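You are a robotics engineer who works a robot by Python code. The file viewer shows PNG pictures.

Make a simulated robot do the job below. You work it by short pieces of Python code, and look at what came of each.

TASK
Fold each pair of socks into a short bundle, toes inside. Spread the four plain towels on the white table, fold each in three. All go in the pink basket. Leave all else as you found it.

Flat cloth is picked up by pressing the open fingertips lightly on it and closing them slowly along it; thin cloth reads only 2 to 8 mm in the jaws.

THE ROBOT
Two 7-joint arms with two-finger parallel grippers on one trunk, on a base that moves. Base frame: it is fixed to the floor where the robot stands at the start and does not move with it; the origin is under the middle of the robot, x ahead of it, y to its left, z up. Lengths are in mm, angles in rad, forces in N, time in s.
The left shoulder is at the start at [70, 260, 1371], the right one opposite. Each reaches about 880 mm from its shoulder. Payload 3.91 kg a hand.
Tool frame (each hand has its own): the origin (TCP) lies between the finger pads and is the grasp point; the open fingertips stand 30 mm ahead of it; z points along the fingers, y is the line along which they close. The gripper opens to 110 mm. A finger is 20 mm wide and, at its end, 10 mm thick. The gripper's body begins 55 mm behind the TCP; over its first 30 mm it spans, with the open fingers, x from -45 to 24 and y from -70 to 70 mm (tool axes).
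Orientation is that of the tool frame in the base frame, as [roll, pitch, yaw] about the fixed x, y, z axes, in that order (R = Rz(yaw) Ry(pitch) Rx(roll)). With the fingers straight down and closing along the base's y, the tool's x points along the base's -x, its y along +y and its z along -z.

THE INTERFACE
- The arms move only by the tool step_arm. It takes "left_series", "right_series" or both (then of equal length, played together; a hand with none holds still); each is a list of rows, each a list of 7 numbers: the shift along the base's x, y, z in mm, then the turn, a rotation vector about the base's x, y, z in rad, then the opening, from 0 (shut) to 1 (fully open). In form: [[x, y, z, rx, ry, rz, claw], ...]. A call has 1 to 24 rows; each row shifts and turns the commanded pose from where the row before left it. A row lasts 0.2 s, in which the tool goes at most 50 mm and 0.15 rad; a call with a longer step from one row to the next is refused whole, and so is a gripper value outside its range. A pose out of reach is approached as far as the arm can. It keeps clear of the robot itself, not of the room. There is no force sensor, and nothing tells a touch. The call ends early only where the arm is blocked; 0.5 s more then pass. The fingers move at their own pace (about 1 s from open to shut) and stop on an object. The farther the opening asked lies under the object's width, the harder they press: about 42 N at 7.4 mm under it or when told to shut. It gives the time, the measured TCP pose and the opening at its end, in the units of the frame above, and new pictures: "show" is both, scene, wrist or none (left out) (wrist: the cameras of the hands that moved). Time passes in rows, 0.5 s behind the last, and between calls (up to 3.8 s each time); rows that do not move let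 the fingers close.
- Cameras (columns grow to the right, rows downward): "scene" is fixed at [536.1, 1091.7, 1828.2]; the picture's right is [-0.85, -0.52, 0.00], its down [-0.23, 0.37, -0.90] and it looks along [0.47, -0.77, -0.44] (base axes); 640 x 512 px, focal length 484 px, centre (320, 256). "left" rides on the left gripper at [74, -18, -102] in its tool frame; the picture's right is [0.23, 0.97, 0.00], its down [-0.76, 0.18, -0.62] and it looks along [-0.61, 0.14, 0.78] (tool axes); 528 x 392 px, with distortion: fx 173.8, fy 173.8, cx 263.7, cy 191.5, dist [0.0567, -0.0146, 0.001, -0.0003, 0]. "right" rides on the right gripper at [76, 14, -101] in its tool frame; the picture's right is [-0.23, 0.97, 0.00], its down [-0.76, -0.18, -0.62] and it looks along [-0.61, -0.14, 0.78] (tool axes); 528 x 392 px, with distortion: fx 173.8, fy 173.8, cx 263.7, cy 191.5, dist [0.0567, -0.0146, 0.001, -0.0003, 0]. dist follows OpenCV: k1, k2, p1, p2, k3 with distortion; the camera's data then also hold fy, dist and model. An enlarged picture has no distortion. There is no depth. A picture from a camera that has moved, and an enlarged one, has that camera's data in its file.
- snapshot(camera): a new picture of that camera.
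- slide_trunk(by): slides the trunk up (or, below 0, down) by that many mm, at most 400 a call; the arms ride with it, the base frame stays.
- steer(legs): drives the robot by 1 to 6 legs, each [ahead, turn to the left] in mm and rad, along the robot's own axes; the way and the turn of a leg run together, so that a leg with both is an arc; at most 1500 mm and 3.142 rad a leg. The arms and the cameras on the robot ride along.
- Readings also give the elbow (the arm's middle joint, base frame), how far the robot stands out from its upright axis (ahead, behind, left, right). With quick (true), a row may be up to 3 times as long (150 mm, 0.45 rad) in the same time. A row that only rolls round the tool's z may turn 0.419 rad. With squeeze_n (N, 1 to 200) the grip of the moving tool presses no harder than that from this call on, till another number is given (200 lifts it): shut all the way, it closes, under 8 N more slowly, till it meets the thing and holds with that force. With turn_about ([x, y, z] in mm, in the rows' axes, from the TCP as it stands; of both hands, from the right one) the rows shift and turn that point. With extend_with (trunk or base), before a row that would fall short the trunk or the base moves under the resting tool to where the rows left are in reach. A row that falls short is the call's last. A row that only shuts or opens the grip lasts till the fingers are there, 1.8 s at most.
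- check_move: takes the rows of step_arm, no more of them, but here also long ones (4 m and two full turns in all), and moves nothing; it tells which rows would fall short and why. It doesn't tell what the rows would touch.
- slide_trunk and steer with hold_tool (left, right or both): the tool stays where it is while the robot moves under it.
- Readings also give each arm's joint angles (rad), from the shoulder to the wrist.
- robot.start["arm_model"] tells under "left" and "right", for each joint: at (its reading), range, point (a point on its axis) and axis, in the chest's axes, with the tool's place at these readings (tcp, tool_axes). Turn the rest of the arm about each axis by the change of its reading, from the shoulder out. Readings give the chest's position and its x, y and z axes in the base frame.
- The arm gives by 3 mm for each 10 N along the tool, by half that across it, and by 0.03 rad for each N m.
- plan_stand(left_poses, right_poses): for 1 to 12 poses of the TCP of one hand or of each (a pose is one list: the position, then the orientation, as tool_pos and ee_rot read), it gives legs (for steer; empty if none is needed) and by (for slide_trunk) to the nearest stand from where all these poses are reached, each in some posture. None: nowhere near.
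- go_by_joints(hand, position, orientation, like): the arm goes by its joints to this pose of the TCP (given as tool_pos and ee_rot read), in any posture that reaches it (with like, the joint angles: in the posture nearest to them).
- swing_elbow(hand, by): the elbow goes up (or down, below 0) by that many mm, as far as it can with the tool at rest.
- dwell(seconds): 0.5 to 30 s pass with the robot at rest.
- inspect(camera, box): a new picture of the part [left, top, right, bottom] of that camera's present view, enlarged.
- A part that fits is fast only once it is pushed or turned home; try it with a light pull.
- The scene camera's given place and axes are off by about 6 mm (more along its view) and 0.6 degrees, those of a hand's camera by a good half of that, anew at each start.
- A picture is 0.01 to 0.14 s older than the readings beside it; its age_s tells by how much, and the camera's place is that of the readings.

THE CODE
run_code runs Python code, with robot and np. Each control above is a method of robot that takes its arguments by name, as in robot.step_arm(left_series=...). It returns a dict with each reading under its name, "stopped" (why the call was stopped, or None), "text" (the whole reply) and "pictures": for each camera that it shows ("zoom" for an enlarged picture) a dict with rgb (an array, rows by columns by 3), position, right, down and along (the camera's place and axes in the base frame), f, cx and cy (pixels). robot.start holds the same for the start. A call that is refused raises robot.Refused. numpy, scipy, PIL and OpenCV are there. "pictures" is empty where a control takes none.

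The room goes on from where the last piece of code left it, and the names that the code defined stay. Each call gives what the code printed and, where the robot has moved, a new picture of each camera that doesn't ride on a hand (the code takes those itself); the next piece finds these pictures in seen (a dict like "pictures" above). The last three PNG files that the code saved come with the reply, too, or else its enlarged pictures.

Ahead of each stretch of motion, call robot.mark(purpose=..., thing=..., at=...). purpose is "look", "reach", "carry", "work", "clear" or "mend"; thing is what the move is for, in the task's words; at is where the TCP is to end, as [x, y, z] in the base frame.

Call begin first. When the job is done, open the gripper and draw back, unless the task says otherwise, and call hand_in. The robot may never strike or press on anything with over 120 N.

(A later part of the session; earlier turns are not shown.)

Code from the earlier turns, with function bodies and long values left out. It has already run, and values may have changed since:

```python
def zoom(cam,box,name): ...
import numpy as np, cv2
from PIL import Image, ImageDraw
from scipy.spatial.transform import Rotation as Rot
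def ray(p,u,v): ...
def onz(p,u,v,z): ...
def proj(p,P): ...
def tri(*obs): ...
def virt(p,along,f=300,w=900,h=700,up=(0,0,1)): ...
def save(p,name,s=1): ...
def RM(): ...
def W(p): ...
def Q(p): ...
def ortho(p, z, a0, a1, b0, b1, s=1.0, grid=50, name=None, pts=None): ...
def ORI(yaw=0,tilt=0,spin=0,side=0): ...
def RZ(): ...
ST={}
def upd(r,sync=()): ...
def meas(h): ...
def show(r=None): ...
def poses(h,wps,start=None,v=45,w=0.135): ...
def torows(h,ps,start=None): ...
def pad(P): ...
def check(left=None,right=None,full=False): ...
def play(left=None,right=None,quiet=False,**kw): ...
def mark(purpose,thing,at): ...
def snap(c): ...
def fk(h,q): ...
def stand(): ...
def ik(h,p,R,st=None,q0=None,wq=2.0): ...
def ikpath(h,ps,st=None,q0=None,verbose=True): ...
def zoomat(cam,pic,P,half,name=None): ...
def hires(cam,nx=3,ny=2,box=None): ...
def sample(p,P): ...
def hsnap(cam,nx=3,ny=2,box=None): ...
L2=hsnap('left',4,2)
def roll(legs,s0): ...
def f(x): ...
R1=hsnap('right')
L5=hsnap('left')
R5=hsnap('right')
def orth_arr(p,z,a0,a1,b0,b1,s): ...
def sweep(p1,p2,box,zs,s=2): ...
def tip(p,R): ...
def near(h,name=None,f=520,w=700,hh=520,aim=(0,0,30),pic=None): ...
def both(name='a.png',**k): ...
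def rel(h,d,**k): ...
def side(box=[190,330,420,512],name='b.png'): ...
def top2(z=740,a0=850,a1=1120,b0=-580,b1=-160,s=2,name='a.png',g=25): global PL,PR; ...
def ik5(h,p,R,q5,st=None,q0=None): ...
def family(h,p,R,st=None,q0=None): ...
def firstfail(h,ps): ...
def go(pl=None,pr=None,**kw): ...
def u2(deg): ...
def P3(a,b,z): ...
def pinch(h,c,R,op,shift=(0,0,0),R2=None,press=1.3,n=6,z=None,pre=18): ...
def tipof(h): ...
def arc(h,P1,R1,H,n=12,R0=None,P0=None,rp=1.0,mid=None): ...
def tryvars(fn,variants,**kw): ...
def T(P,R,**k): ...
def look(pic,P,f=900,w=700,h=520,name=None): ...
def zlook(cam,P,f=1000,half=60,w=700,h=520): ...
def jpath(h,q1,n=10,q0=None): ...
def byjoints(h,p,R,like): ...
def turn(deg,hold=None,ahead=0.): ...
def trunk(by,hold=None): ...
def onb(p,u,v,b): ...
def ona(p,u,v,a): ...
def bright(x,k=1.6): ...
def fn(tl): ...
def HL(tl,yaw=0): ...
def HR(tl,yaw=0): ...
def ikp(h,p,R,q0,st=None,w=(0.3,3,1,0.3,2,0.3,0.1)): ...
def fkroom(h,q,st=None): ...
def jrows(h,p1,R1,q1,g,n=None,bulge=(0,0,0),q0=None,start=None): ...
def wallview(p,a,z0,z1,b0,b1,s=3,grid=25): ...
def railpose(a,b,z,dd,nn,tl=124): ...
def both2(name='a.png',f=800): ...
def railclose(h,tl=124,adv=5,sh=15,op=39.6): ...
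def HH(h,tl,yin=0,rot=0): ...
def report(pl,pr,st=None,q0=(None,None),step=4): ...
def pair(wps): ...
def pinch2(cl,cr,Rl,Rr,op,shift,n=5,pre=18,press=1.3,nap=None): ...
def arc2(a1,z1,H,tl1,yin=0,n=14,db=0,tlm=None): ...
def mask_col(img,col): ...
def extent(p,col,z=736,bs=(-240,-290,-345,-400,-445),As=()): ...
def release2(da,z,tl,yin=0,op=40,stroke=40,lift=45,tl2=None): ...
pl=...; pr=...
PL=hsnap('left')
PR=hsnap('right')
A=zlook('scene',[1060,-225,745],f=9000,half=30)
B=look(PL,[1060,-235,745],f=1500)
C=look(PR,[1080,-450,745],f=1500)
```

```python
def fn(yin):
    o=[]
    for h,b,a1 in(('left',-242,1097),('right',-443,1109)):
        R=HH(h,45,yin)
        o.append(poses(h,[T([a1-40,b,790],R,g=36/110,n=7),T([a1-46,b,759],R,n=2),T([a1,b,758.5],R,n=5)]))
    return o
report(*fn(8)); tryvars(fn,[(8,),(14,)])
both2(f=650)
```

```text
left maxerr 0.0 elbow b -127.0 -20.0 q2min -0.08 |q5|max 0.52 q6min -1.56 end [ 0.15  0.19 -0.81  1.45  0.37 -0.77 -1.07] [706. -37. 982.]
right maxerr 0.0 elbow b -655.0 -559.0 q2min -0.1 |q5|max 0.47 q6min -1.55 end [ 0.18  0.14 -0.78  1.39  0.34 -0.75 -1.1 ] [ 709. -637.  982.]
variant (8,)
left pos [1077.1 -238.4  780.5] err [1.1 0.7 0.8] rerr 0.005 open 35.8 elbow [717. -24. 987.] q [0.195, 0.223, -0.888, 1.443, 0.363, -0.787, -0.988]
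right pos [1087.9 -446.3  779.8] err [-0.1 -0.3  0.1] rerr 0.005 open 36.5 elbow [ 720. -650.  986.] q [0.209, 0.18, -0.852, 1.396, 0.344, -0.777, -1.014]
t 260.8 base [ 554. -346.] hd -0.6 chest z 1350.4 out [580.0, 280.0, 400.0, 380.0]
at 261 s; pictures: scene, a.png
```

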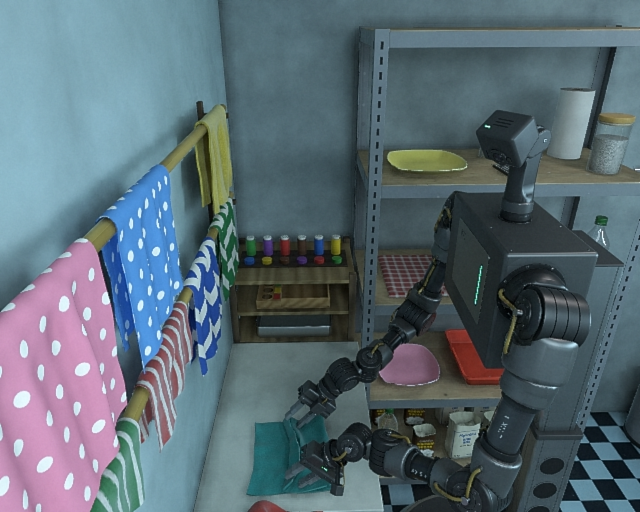

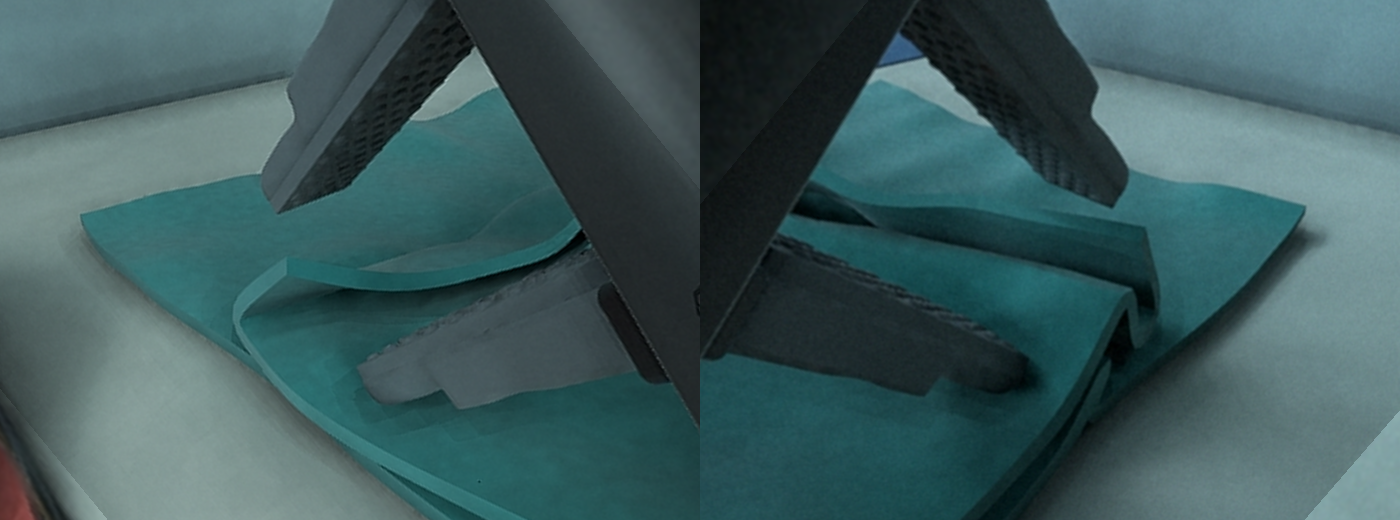

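```python
o=[]
for h,b in(('left',-242),('right',-443)):
    o.append(poses(h,[rel(h,[-4,0,14],n=1),T([1110,b,815],HH(h,22,6),n=4)]))
go(*o)
PL=hsnap('left');PR=hsnap('right');S=hsnap('scene')
save(np.hstack([np.array(ortho(p,750,920,1260,-520,-170,1.8,25)) for p in(PL,PR)]),'a.png'); 
A=zlook('scene',[1110,-300,745],f=4500,half=55); B=look(PL,[1120,-240,750],f=900); C=look(PR,[1130,-445,750],f=900)
save(A,'b.png'); save(np.hstack([B['rgb'],C['rgb']]),'c.png')
```

```text
every row is in reach
left pos [1099.2 -240.6  843.5] err [0.4 0.2 0.7] rerr 0.006 open 35.8 elbow [755. -88. 994.] q [0.278, 0.03, -0.464, 1.522, -0.103, -1.396, -0.997]
right pos [1099.1 -444.4  843.2] err [ 0.3 -0.2  0.4] rerr 0.004 open 36.5 elbow [ 755. -597.  995.] q [0.283, 0.017, -0.485, 1.508, -0.051, -1.395, -1.038]
t 262.7 base [ 554. -346.] hd -0.6 chest z 1350.3 out [580.0, 280.0, 330.0, 330.0]
at 263 s; pictures: scene, a.png, b.png, c.png
```

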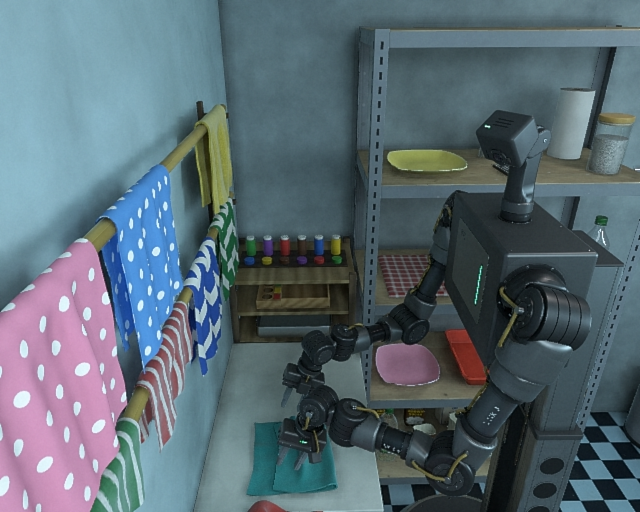

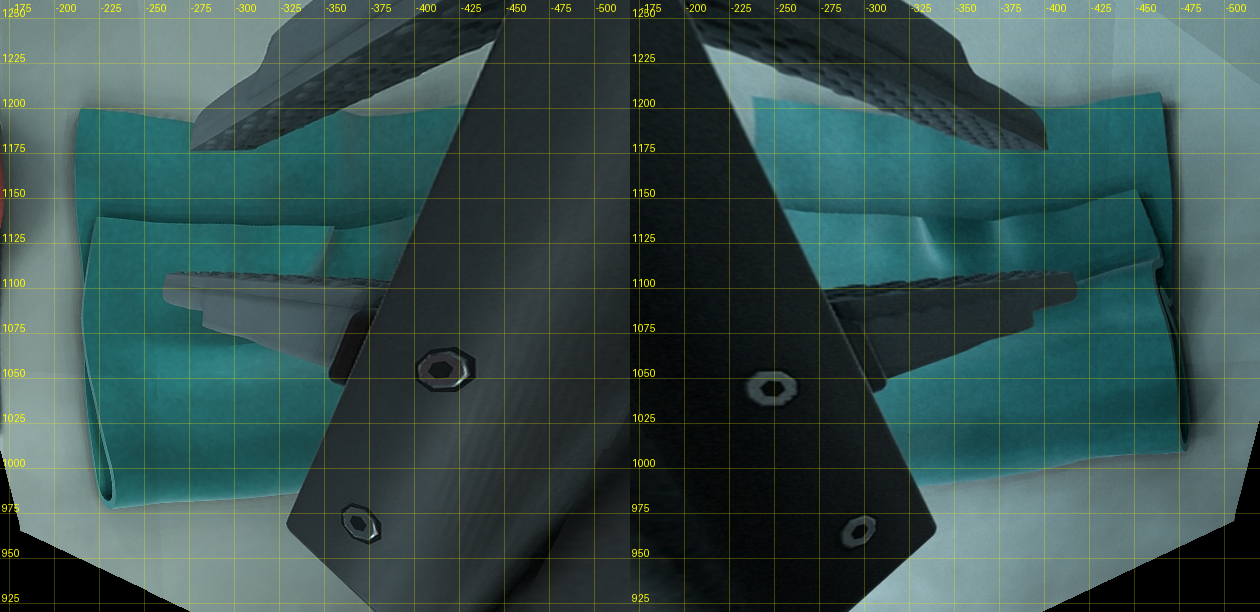

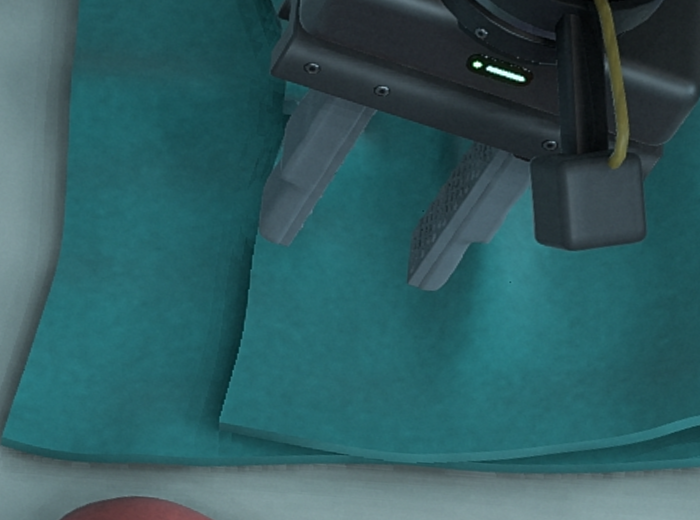

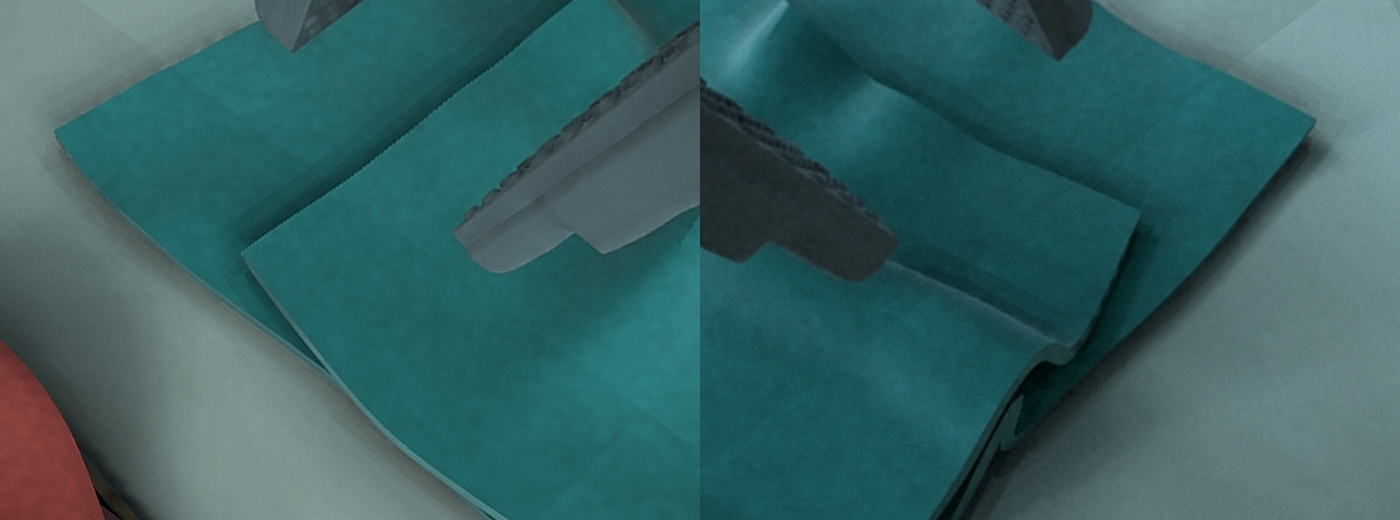

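```python
def edgeclose(h,face,b,op,z,tl=4,n=6,dirn=1,nap=4):
    """one finger rests at a=face (height z), the other, dirn*op away, closes onto it"""
    R=HH(h,tl); y=R.apply([0,1,0]); y=y*np.sign(y[0])*dirn; P=P3(face,b,z)
    w=[T(P+y*op/2+[0,0,28],R,g=op/110,n=nap),T(P+y*op/2,R,n=2)]
    for i in range(1,n+1):
        o=op*(1-i/n); w.append(T(P+y*min(op,o+0.5*op/n)/2,R,g=o/110,n=1))
    w+=[T(P+y*1.5,R,n=1),dict(n=1)]
    return poses(h,w)
mark('mend','near corners of the teal towel',[1100,-243,770])
go(edgeclose('left',1098,-243,52,739),edgeclose('right',1119,-437,42,740))
both(f=600)
```

```text
every row is in reach
left pos [1098.8 -242.4  769.7] err [1.4 0.6 0.7] rerr 0.002 open 0.0 elbow [ 802. -130. 1018.] q [0.412, -0.093, -0.333, 1.065, -0.168, -1.415, -1.058]
right pos [1120.  -437.5  769.8] err [ 1.6 -0.5 -0.2] rerr 0.002 open 0.0 elbow [ 826. -547. 1035.] q [0.494, -0.131, -0.335, 0.92, -0.117, -1.36, -1.101]
t 265.6 base [ 554. -346.] hd -0.6 chest z 1350.4 out [620.0, 280.0, 320.0, 320.0]
at 266 s; pictures: scene, a.png
```

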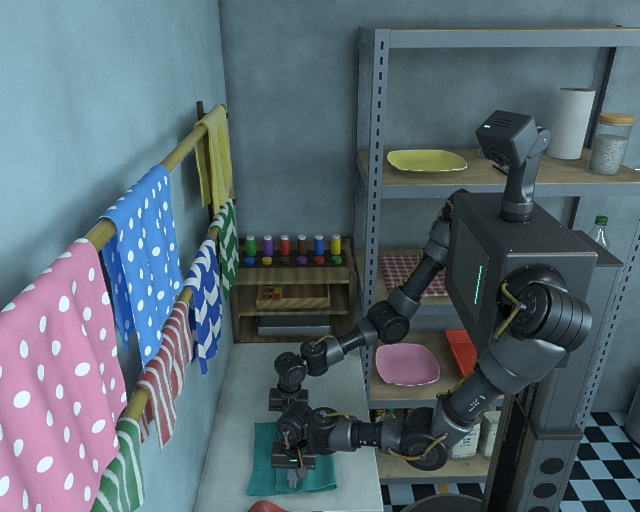

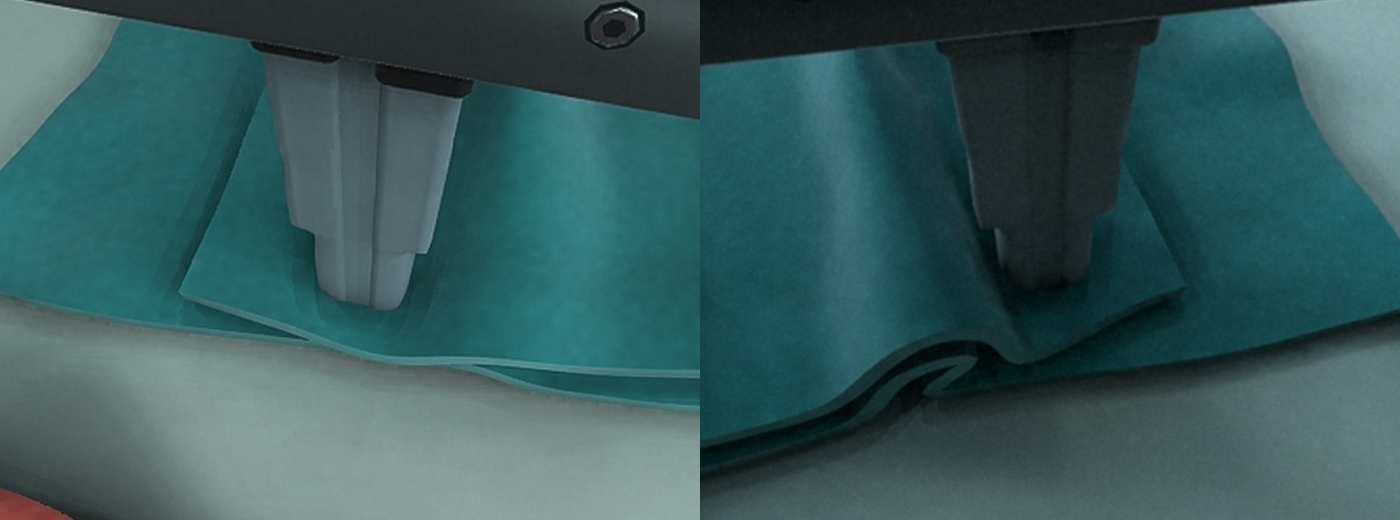

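```python
PL=hsnap('left',2,1,[120,20,420,240]);PR=hsnap('right',2,1,[120,20,420,240])
save(bright(np.hstack([np.array(ortho(PL,742,1050,1230,-300,-190,4,10)),np.array(ortho(PR,742,1050,1230,-500,-390,4,10))]),1.4),'a.png')
```

```text
at 266 s; pictures: a.png
```

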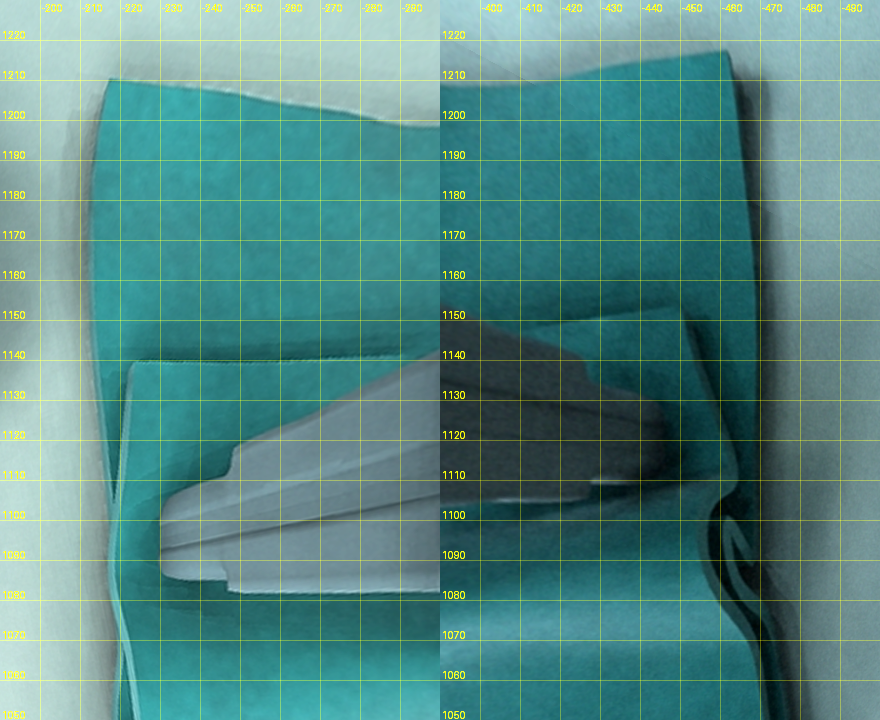

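```python
def camtool(h):
    p=snap(h); P=np.array(ST[h+'_tool_pos']); R=Rot.from_euler('xyz',ST[h+'_ee_rot']).as_matrix()
    return (p['position']-P)@R, np.stack([p['right'],p['down'],p['along']])@R
CT={h:camtool(h) for h in('left','right')}
print(CT)
def tool2world(h,pic,X):
    c,M=CT[h]; Mw=np.stack([pic['right'],pic['down'],pic['along']]); return pic['position']+((np.asarray(X,float)-c)@M.T)@Mw
def toolview(h,pic,y0,s=12,w=24,hh=24,x=10):
    u,v=np.meshgrid(np.arange(w*s),np.arange(hh*s)); X=np.stack([np.full(u.shape,x*1.),y0-w/2+u/s,30-hh/2+v/s],-1)
    im=Image.fromarray(bright(sample(pic,tool2world(h,pic,X)),1.5)); d=ImageDraw.Draw(im,'RGBA')
    for k in range(0,w+1,4): d.line([(k*s,0),(k*s,hh*s)],fill=(255,255,0,160 if k==w//2 else 50)); d.line([(0,k*s),(w*s,k*s)],fill=(255,255,0,160 if k==hh//2 else 50))
    return np.array(im)
rows=[]
for h,pics in(('left',[(L2,110.1),(L5,43.8),(PL,0)]),('right',[(R1,110.1),(R5,43.5),(PR,0)])):
    rows.append(np.hstack([toolview(h,p,s*o/2) for p,o in pics for s in((-1,1) if o else (1,))]))
save(np.vstack(rows),'a.png')
```

```text
{'left': (array([  72.85717981,  -18.89496484, -101.91507079]), array([[ 2.26417401e-01,  9.74072796e-01, -3.14456887e-04],
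       [-7.61537985e-01,  1.76788046e-01, -6.23440217e-01],
       [-6.07127697e-01,  1.41392504e-01,  7.81811671e-01]])), 'right': (array([  74.69267141,   12.63277713, -100.92273173]), array([[-0.22756491,  0.97370032,  0.00129543],
       [-0.76100049, -0.17698723, -0.62420387],
       [-0.60752111, -0.14306871,  0.78123956]]))}
at 266 s; pictures: a.png
```

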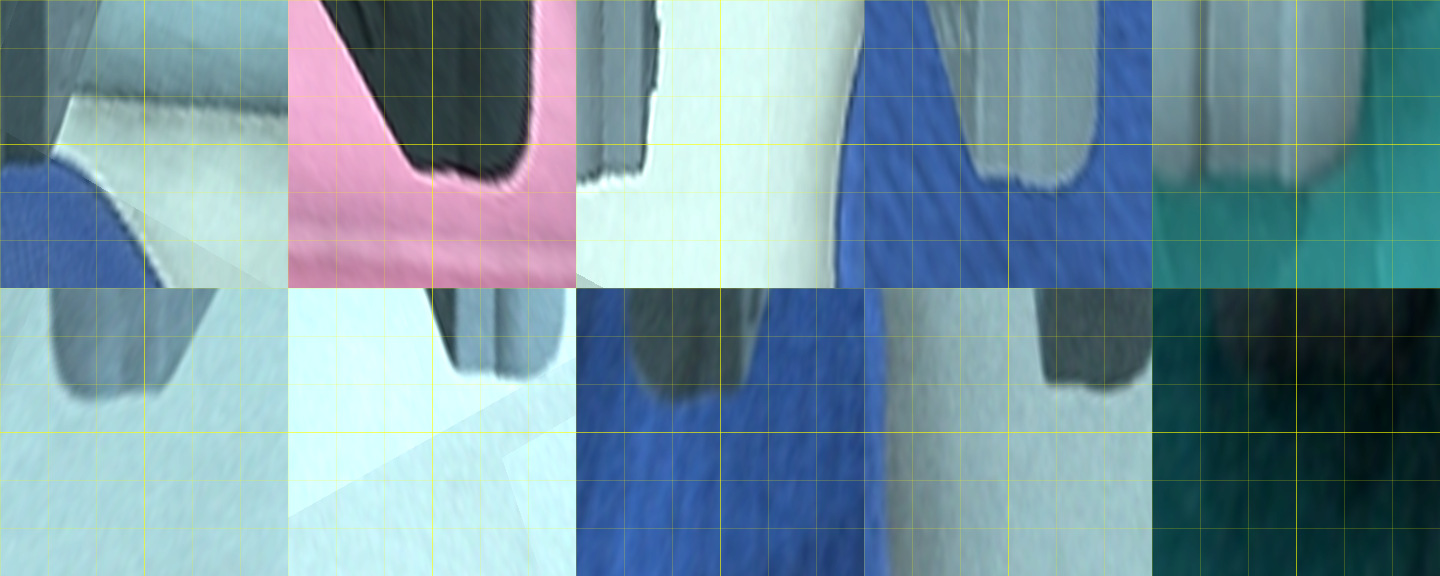

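```python
import inspect as _I
show()
```

```text
left pos [1098.8 -242.4  769.7] err [1.4 0.6 0.7] rerr 0.002 open 0.0 elbow [ 802. -130. 1018.] q [0.412, -0.093, -0.333, 1.065, -0.168, -1.415, -1.058]
right pos [1120.  -437.5  769.8] err [ 1.6 -0.5 -0.2] rerr 0.002 open 0.0 elbow [ 826. -547. 1035.] q [0.494, -0.131, -0.335, 0.92, -0.117, -1.36, -1.101]
t 265.6 base [ 554. -346.] hd -0.6 chest z 1350.4 out [620.0, 280.0, 320.0, 320.0]
at 266 s; pictures: none, as the robot has not moved
```

```python
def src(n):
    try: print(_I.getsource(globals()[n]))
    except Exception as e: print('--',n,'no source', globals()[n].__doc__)
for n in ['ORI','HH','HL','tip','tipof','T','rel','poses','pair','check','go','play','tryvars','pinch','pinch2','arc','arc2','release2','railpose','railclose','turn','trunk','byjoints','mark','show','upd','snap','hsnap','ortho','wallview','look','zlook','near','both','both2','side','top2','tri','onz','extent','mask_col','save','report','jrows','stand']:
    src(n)
```

```text
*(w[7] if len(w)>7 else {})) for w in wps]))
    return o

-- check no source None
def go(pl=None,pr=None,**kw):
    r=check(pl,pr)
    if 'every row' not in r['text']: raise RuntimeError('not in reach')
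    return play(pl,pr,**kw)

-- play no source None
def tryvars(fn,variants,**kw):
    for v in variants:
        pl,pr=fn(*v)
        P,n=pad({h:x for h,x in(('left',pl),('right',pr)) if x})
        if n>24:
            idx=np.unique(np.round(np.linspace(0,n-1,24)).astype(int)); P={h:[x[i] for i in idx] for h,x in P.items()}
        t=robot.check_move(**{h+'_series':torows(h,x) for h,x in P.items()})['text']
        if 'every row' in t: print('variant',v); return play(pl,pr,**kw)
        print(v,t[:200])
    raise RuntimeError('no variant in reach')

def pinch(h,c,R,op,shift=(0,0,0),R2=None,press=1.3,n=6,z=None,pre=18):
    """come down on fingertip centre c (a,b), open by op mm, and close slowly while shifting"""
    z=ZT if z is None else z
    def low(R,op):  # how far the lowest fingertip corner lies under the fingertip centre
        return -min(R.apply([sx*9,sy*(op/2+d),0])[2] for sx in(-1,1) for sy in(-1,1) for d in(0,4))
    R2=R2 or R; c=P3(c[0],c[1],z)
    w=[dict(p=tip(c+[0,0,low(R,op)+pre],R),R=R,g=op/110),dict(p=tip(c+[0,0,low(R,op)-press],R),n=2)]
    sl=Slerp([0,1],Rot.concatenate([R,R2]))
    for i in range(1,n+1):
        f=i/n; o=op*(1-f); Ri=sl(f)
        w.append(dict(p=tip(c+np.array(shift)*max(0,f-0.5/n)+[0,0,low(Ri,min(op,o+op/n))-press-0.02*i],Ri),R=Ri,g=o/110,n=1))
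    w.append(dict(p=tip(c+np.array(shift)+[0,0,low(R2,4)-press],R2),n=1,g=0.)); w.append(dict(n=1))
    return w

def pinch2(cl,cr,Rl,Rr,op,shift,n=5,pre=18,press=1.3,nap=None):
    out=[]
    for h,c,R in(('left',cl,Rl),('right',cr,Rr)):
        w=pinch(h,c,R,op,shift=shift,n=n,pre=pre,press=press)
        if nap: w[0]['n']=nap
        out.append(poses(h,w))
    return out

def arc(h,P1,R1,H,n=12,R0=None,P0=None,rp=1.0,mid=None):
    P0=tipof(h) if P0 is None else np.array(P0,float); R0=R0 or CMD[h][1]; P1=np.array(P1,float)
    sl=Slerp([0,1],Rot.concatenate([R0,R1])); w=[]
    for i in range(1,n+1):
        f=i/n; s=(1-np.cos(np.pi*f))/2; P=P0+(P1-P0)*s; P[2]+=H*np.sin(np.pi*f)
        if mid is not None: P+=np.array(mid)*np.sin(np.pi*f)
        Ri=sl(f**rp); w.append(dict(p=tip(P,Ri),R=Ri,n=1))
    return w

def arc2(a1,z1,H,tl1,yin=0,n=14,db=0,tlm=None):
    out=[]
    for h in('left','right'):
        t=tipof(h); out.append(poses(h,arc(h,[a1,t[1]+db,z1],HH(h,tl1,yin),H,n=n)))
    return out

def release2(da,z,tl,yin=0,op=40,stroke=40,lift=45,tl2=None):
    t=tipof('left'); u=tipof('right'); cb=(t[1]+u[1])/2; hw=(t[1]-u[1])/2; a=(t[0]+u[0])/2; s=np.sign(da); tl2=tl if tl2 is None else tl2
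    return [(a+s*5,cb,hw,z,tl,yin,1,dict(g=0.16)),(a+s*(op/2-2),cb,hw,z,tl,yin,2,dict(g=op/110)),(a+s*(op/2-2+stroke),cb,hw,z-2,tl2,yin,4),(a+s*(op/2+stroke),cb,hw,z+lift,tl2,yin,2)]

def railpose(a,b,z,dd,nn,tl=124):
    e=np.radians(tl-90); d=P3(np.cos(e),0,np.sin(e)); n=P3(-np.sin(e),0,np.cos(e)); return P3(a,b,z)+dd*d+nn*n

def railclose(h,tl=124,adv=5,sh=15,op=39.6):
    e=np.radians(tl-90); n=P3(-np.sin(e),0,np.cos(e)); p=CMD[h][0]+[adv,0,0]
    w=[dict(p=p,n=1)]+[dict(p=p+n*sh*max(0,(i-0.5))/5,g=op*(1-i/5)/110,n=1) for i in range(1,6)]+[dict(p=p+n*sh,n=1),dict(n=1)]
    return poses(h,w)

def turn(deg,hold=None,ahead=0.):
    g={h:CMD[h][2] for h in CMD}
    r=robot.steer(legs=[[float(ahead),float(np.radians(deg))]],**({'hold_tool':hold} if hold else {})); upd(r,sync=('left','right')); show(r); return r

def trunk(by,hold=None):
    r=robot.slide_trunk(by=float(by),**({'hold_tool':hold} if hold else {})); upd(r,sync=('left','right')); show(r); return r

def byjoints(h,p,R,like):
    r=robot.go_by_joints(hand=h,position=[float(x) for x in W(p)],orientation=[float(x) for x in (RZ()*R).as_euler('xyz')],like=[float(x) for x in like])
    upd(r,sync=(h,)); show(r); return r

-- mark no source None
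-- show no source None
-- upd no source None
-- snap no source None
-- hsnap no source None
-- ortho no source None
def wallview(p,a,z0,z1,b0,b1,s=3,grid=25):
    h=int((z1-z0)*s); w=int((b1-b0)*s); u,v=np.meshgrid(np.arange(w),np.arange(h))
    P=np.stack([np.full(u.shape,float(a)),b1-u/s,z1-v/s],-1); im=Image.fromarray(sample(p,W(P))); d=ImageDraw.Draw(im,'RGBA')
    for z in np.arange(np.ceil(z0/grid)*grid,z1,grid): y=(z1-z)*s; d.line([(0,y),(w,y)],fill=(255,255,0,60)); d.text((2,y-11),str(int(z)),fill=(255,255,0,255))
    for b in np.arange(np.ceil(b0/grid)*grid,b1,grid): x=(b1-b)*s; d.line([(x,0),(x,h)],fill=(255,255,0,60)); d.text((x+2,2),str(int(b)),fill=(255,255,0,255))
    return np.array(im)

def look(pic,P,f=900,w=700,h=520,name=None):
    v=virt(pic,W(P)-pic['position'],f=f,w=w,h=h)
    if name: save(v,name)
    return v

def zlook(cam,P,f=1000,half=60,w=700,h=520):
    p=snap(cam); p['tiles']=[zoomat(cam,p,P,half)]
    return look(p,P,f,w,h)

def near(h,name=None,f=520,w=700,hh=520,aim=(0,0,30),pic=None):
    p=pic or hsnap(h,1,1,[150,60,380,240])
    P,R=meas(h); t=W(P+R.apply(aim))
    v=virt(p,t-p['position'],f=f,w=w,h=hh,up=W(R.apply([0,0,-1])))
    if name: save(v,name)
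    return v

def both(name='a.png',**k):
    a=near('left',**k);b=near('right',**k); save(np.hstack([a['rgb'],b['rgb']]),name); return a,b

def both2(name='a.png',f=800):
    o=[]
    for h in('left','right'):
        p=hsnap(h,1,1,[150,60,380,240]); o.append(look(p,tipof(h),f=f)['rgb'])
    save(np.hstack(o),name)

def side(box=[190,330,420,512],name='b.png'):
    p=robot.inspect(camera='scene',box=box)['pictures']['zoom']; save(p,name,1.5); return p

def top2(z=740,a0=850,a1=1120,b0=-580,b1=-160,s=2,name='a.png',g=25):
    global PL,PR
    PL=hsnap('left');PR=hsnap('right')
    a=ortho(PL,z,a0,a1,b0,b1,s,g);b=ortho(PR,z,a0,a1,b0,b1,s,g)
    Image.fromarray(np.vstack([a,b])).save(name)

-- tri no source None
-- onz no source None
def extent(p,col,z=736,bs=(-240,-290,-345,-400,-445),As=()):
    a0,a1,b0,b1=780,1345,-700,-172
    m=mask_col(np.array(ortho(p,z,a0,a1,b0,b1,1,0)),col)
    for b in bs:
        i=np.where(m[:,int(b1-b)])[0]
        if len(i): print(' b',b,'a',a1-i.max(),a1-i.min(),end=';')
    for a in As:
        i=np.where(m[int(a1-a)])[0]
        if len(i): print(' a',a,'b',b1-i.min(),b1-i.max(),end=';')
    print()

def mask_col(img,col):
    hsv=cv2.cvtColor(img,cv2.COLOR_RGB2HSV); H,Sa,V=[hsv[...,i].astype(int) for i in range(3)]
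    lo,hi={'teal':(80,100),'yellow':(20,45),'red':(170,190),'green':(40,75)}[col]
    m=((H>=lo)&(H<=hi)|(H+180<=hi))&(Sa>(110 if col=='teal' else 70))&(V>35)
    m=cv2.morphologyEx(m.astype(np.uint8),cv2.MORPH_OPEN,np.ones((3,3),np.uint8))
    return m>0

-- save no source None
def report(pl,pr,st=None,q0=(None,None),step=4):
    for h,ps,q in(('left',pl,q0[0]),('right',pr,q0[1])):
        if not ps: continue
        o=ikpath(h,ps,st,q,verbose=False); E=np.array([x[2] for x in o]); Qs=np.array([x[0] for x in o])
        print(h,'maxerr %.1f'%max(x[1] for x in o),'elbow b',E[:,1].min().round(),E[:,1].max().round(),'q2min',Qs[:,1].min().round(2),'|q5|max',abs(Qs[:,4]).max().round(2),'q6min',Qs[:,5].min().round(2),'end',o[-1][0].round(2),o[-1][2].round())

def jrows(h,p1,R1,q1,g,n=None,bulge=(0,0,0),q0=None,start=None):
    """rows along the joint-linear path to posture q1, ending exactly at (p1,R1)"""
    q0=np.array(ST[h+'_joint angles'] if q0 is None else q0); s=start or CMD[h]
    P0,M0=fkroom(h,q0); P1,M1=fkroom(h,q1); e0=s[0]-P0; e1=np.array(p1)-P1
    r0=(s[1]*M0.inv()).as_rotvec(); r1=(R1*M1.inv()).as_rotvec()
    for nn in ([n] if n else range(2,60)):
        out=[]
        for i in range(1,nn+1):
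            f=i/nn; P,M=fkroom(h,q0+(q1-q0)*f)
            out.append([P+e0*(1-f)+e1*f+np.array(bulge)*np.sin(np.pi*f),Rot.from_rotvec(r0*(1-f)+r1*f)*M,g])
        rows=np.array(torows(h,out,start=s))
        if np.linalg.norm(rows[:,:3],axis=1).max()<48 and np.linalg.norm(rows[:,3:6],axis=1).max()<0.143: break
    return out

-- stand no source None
at 266 s; pictures: none, as the robot has not moved
```

```python
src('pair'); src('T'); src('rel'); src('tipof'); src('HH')
top2(z=738,a0=930,a1=1280,b0=-520,b1=-170,s=2)
both2('b.png')
side(name='c.png')
```

```text
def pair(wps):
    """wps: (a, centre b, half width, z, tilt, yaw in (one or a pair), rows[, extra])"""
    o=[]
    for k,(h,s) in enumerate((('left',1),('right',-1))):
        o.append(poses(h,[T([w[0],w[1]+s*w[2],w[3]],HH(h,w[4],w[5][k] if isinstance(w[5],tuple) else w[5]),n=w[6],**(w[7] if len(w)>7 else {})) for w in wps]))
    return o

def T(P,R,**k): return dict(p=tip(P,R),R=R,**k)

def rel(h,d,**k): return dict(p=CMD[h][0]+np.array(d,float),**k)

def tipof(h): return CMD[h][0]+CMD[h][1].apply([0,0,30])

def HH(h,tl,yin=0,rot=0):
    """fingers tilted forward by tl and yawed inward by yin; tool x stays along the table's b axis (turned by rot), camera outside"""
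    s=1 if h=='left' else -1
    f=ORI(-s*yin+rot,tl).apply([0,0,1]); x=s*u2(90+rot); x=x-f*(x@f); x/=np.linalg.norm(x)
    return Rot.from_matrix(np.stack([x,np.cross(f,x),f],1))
at 266 s; pictures: a.png, b.png, c.png
```

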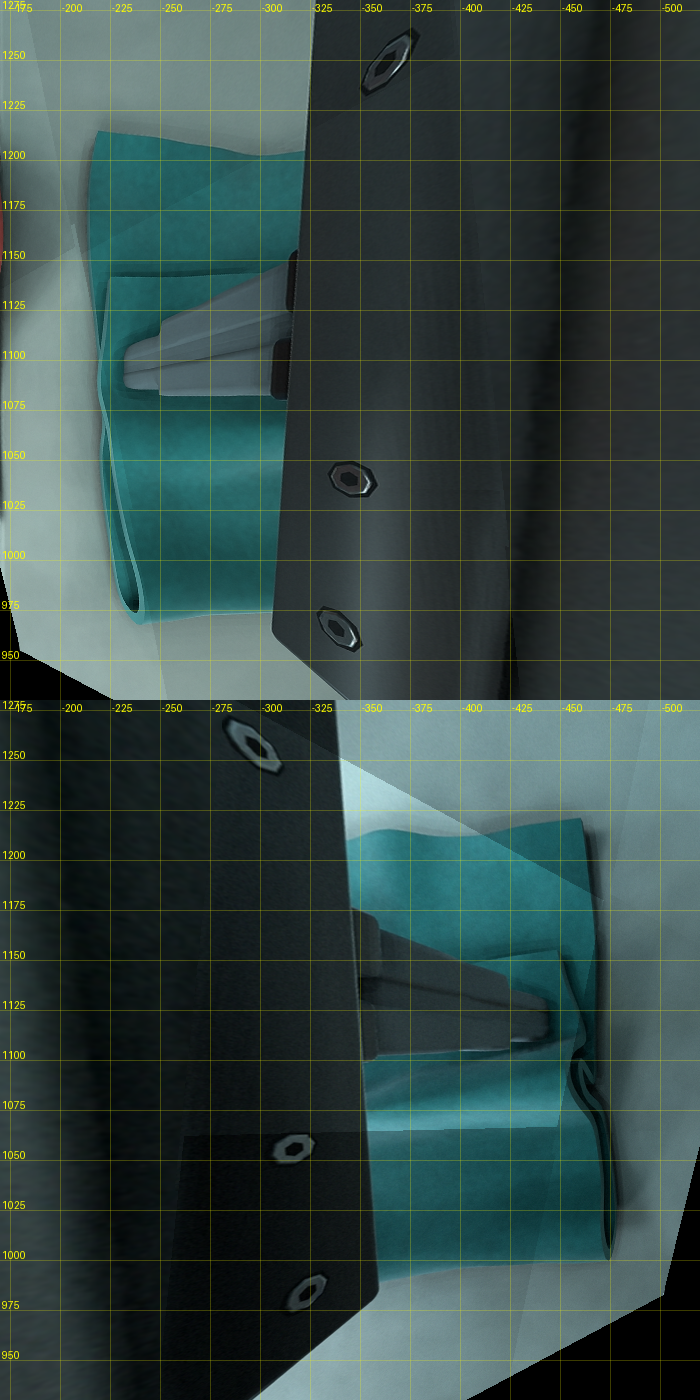

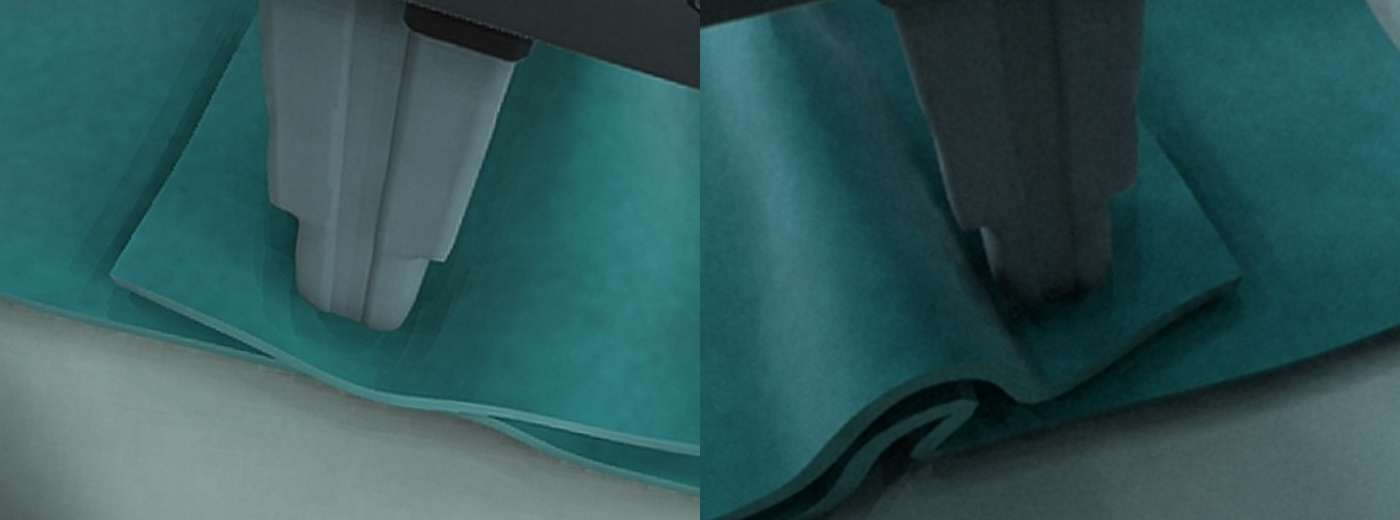

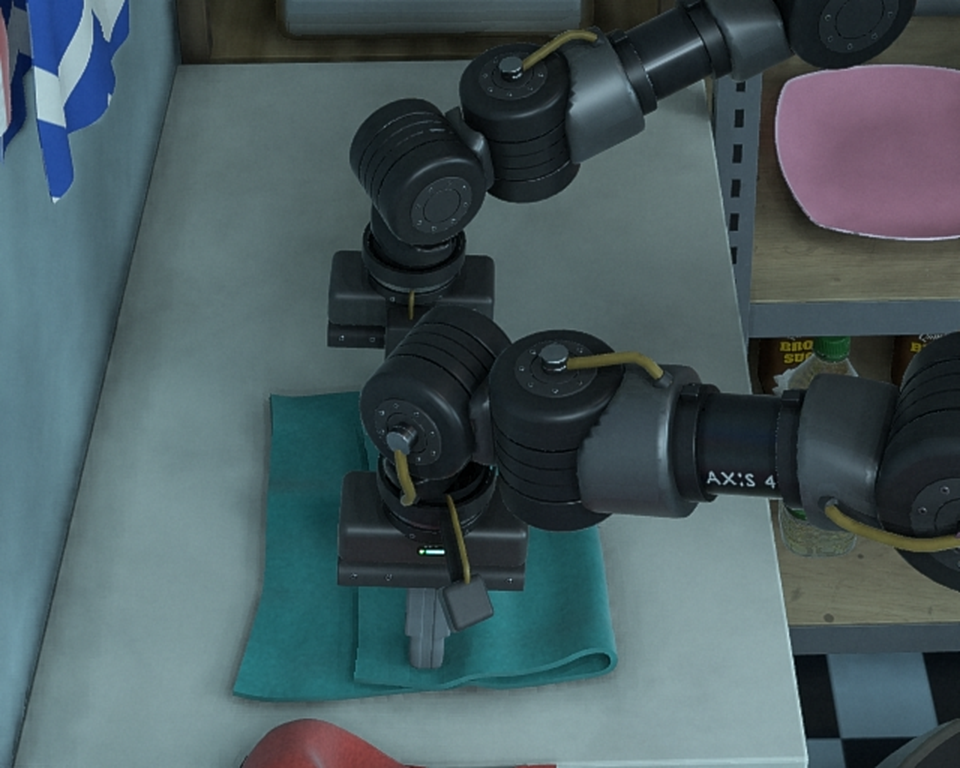

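```python
def edgeclose2(h,face,b,op,z,tl=0.5,n=6,dirn=1,nap=3,up=14,first=None,rot=0,mv=0.):
    """one finger rests at a=face (height z), the other, dirn*op away, closes onto it; mv: share of the way that the resting finger makes"""
    R=HH(h,tl,0,rot); y=R.apply([0,1,0]); y=y*np.sign(y[0])*dirn; P=P3(face,b,z)
    w=list(first or [])+[T(P+y*op/2+[0,0,up],R,g=op/110,n=nap),T(P+y*op/2,R,n=2)]
    for i in range(1,n+1):
        o=op*(1-i/n); oo=min(op,o+0.5*op/n); w.append(T(P+y*(oo/2+mv*(op-oo)),R,g=o/110,n=1))
    w+=[T(P+y*(2+mv*(op-4)),R,n=1),dict(n=1)]
    return poses(h,w)
mark('mend','teal towel',[1114,-242,767.5])
pl=edgeclose2('left',1112,-243,45,737.5,first=[rel('left',[2,0,10],n=1)])
pr=edgeclose2('right',1119,-436,43,737.5,first=[rel('right',[2,0,10],n=1)])
go(pl,pr)
both2('b.png')
```

```text
every row is in reach
left pos [1115.1 -241.6  768.9] err [1.4 1.4 1.4] rerr 0.005 open 3.8 elbow [ 832. -139. 1037.] q [0.503, -0.12, -0.276, 0.902, -0.194, -1.41, -1.079]
right pos [1122.8 -436.1  767.9] err [ 2.  -0.1  0.4] rerr 0.003 open 3.8 elbow [ 842. -539. 1048.] q [0.548, -0.152, -0.3, 0.812, -0.136, -1.368, -1.107]
t 268.7 base [ 554. -346.] hd -0.6 chest z 1350.4 out [620.0, 280.0, 320.0, 320.0]
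at 269 s; pictures: scene, b.png
```

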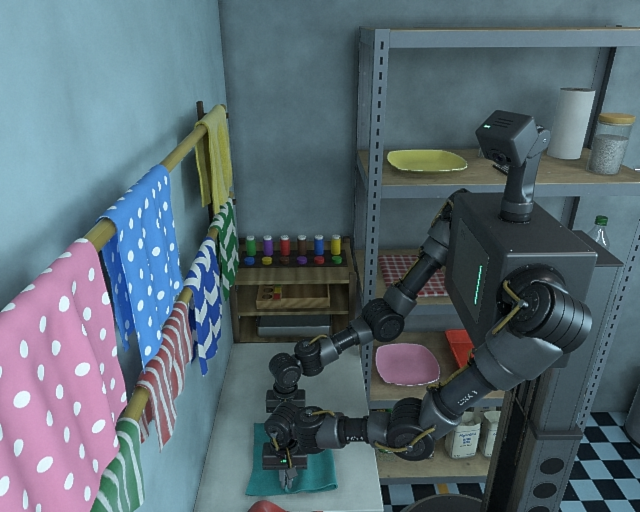

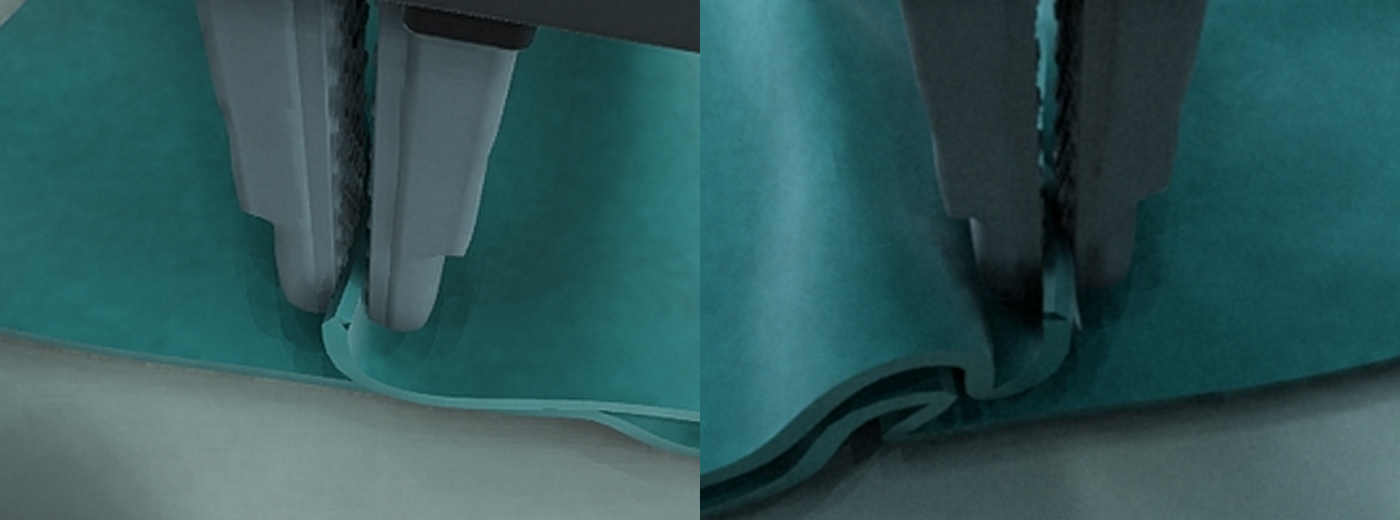

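```python
mark('mend','teal towel',[912,-242,950])
def f(tl,yin):
    return pair([(1108,-340,97,765,3,0,2),(1060,-340,98,835,8,yin*0.3,2),(990,-341,99,890,tl*0.7,yin*0.7,2),(940,-341,99,912,tl,yin,2),(905,-341,99,915,tl,yin,2)])
pl,pr=f(16,6); report(pl,pr)
tryvars(f,[(16,6),(12,10),(20,10)])
both2('b.png',f=400); side(name='c.png')
```

```text
left maxerr 0.0 elbow b -137.0 -83.0 q2min -0.11 |q5|max 0.29 q6min -1.96 end [-0.07  0.04 -0.51  2.29 -0.29 -1.96 -0.8 ] [626. -83. 971.]
right maxerr 0.0 elbow b -615.0 -545.0 q2min -0.14 |q5|max 0.23 q6min -1.96 end [-0.03  0.07 -0.6   2.26 -0.23 -1.96 -0.78] [ 636. -615.  971.]
variant (16, 6)
left pos [ 897.3 -240.5  945.4] err [0.5 0.7 1.6] rerr 0.004 open 3.8 elbow [630. -80. 970.] q [-0.059, 0.054, -0.532, 2.288, -0.251, -1.967, -0.81]
right pos [ 897.8 -441.4  943.7] err [ 1.1 -0.5 -0.1] rerr 0.006 open 3.8 elbow [ 645. -624.  971.] q [-0.007, 0.101, -0.634, 2.265, -0.164, -1.967, -0.784]
t 271.2 base [ 554. -346.] hd -0.6 chest z 1349.7 out [380.0, 280.0, 340.0, 360.0]
at 271 s; pictures: scene, b.png, c.png
```

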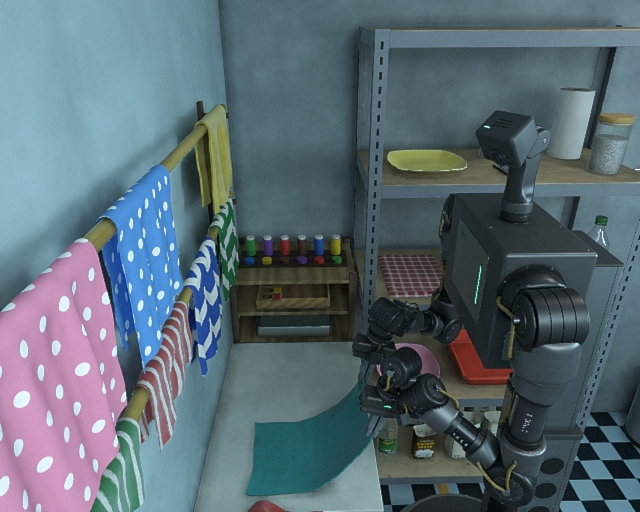

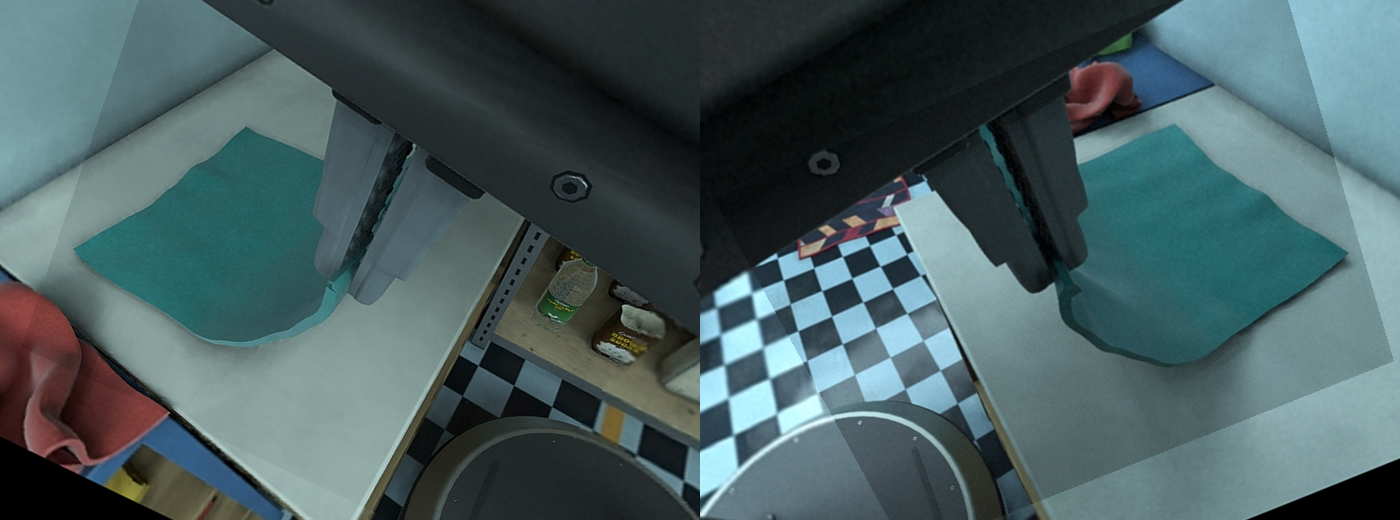

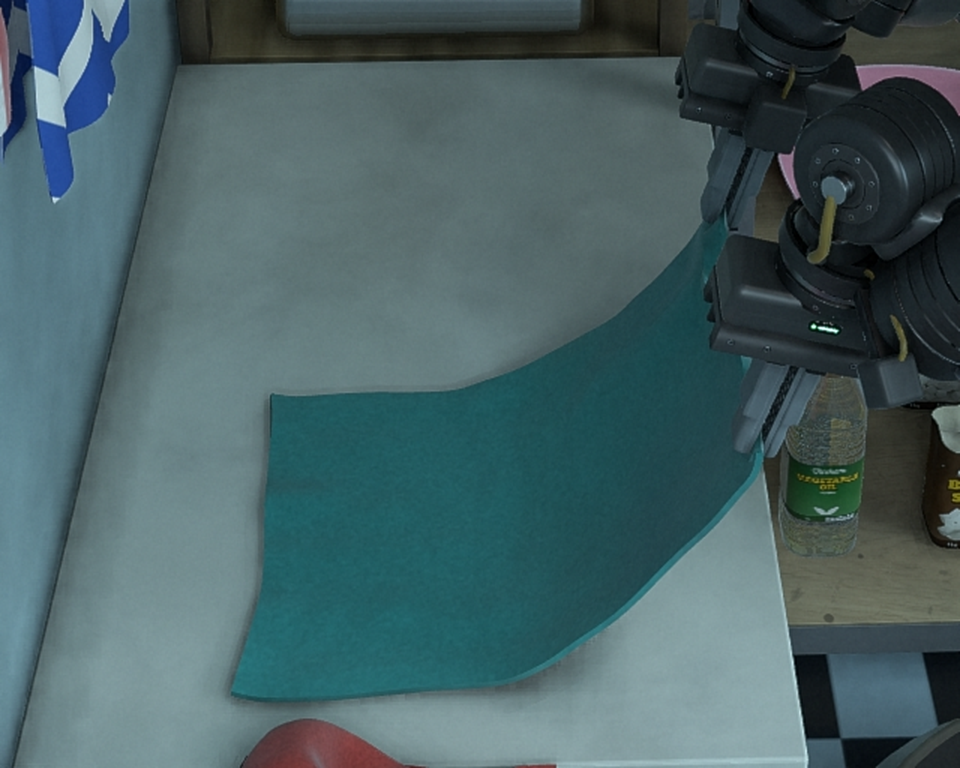

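```python
mark('work','teal towel',[1050,-242,776])
def f(tl,te):
    return pair([(897,-341,99,868,tl,6,2),(925,-341,99,850,tl,5,1),(965,-341,99,835,tl*0.6,4,2),(1005,-341,99,808,tl*0.2,2,2),(1036,-341,99,775,te*0.6,0,2),(1050,-341,99,746,te,0,2)])
pl,pr=f(16,-10); report(pl,pr)
tryvars(f,[(16,-10),(18,-5),(20,0)])
top2(z=738,a0=880,a1=1250,b0=-520,b1=-170,s=1.6); both2('b.png',f=500); side(name='c.png')
```

```text
left maxerr 0.0 elbow b -149.0 -48.0 q2min -0.15 |q5|max 0.3 q6min -1.88 end [ 0.4  -0.15 -0.19  1.07 -0.24 -1.66 -1.09] [ 798. -149. 1018.]
right maxerr 0.0 elbow b -651.0 -536.0 q2min -0.17 |q5|max 0.2 q6min -1.88 end [ 0.42 -0.17 -0.23  1.03 -0.16 -1.65 -1.13] [ 799. -536. 1022.]
variant (16, -10)
left pos [1056.4 -241.   776.7] err [1.2 1.  1.2] rerr 0.005 open 3.8 elbow [ 797. -148. 1018.] q [0.398, -0.152, -0.192, 1.075, -0.227, -1.662, -1.093]
right pos [1056.7 -440.8  775.5] err [ 1.5 -0.8 -0. ] rerr 0.008 open 3.8 elbow [ 797. -537. 1020.] q [0.407, -0.164, -0.225, 1.052, -0.161, -1.646, -1.14]
t 274.0 base [ 554. -346.] hd -0.6 chest z 1349.7 out [590.0, 280.0, 320.0, 330.0]
at 274 s; pictures: scene, a.png, b.png, c.png
```

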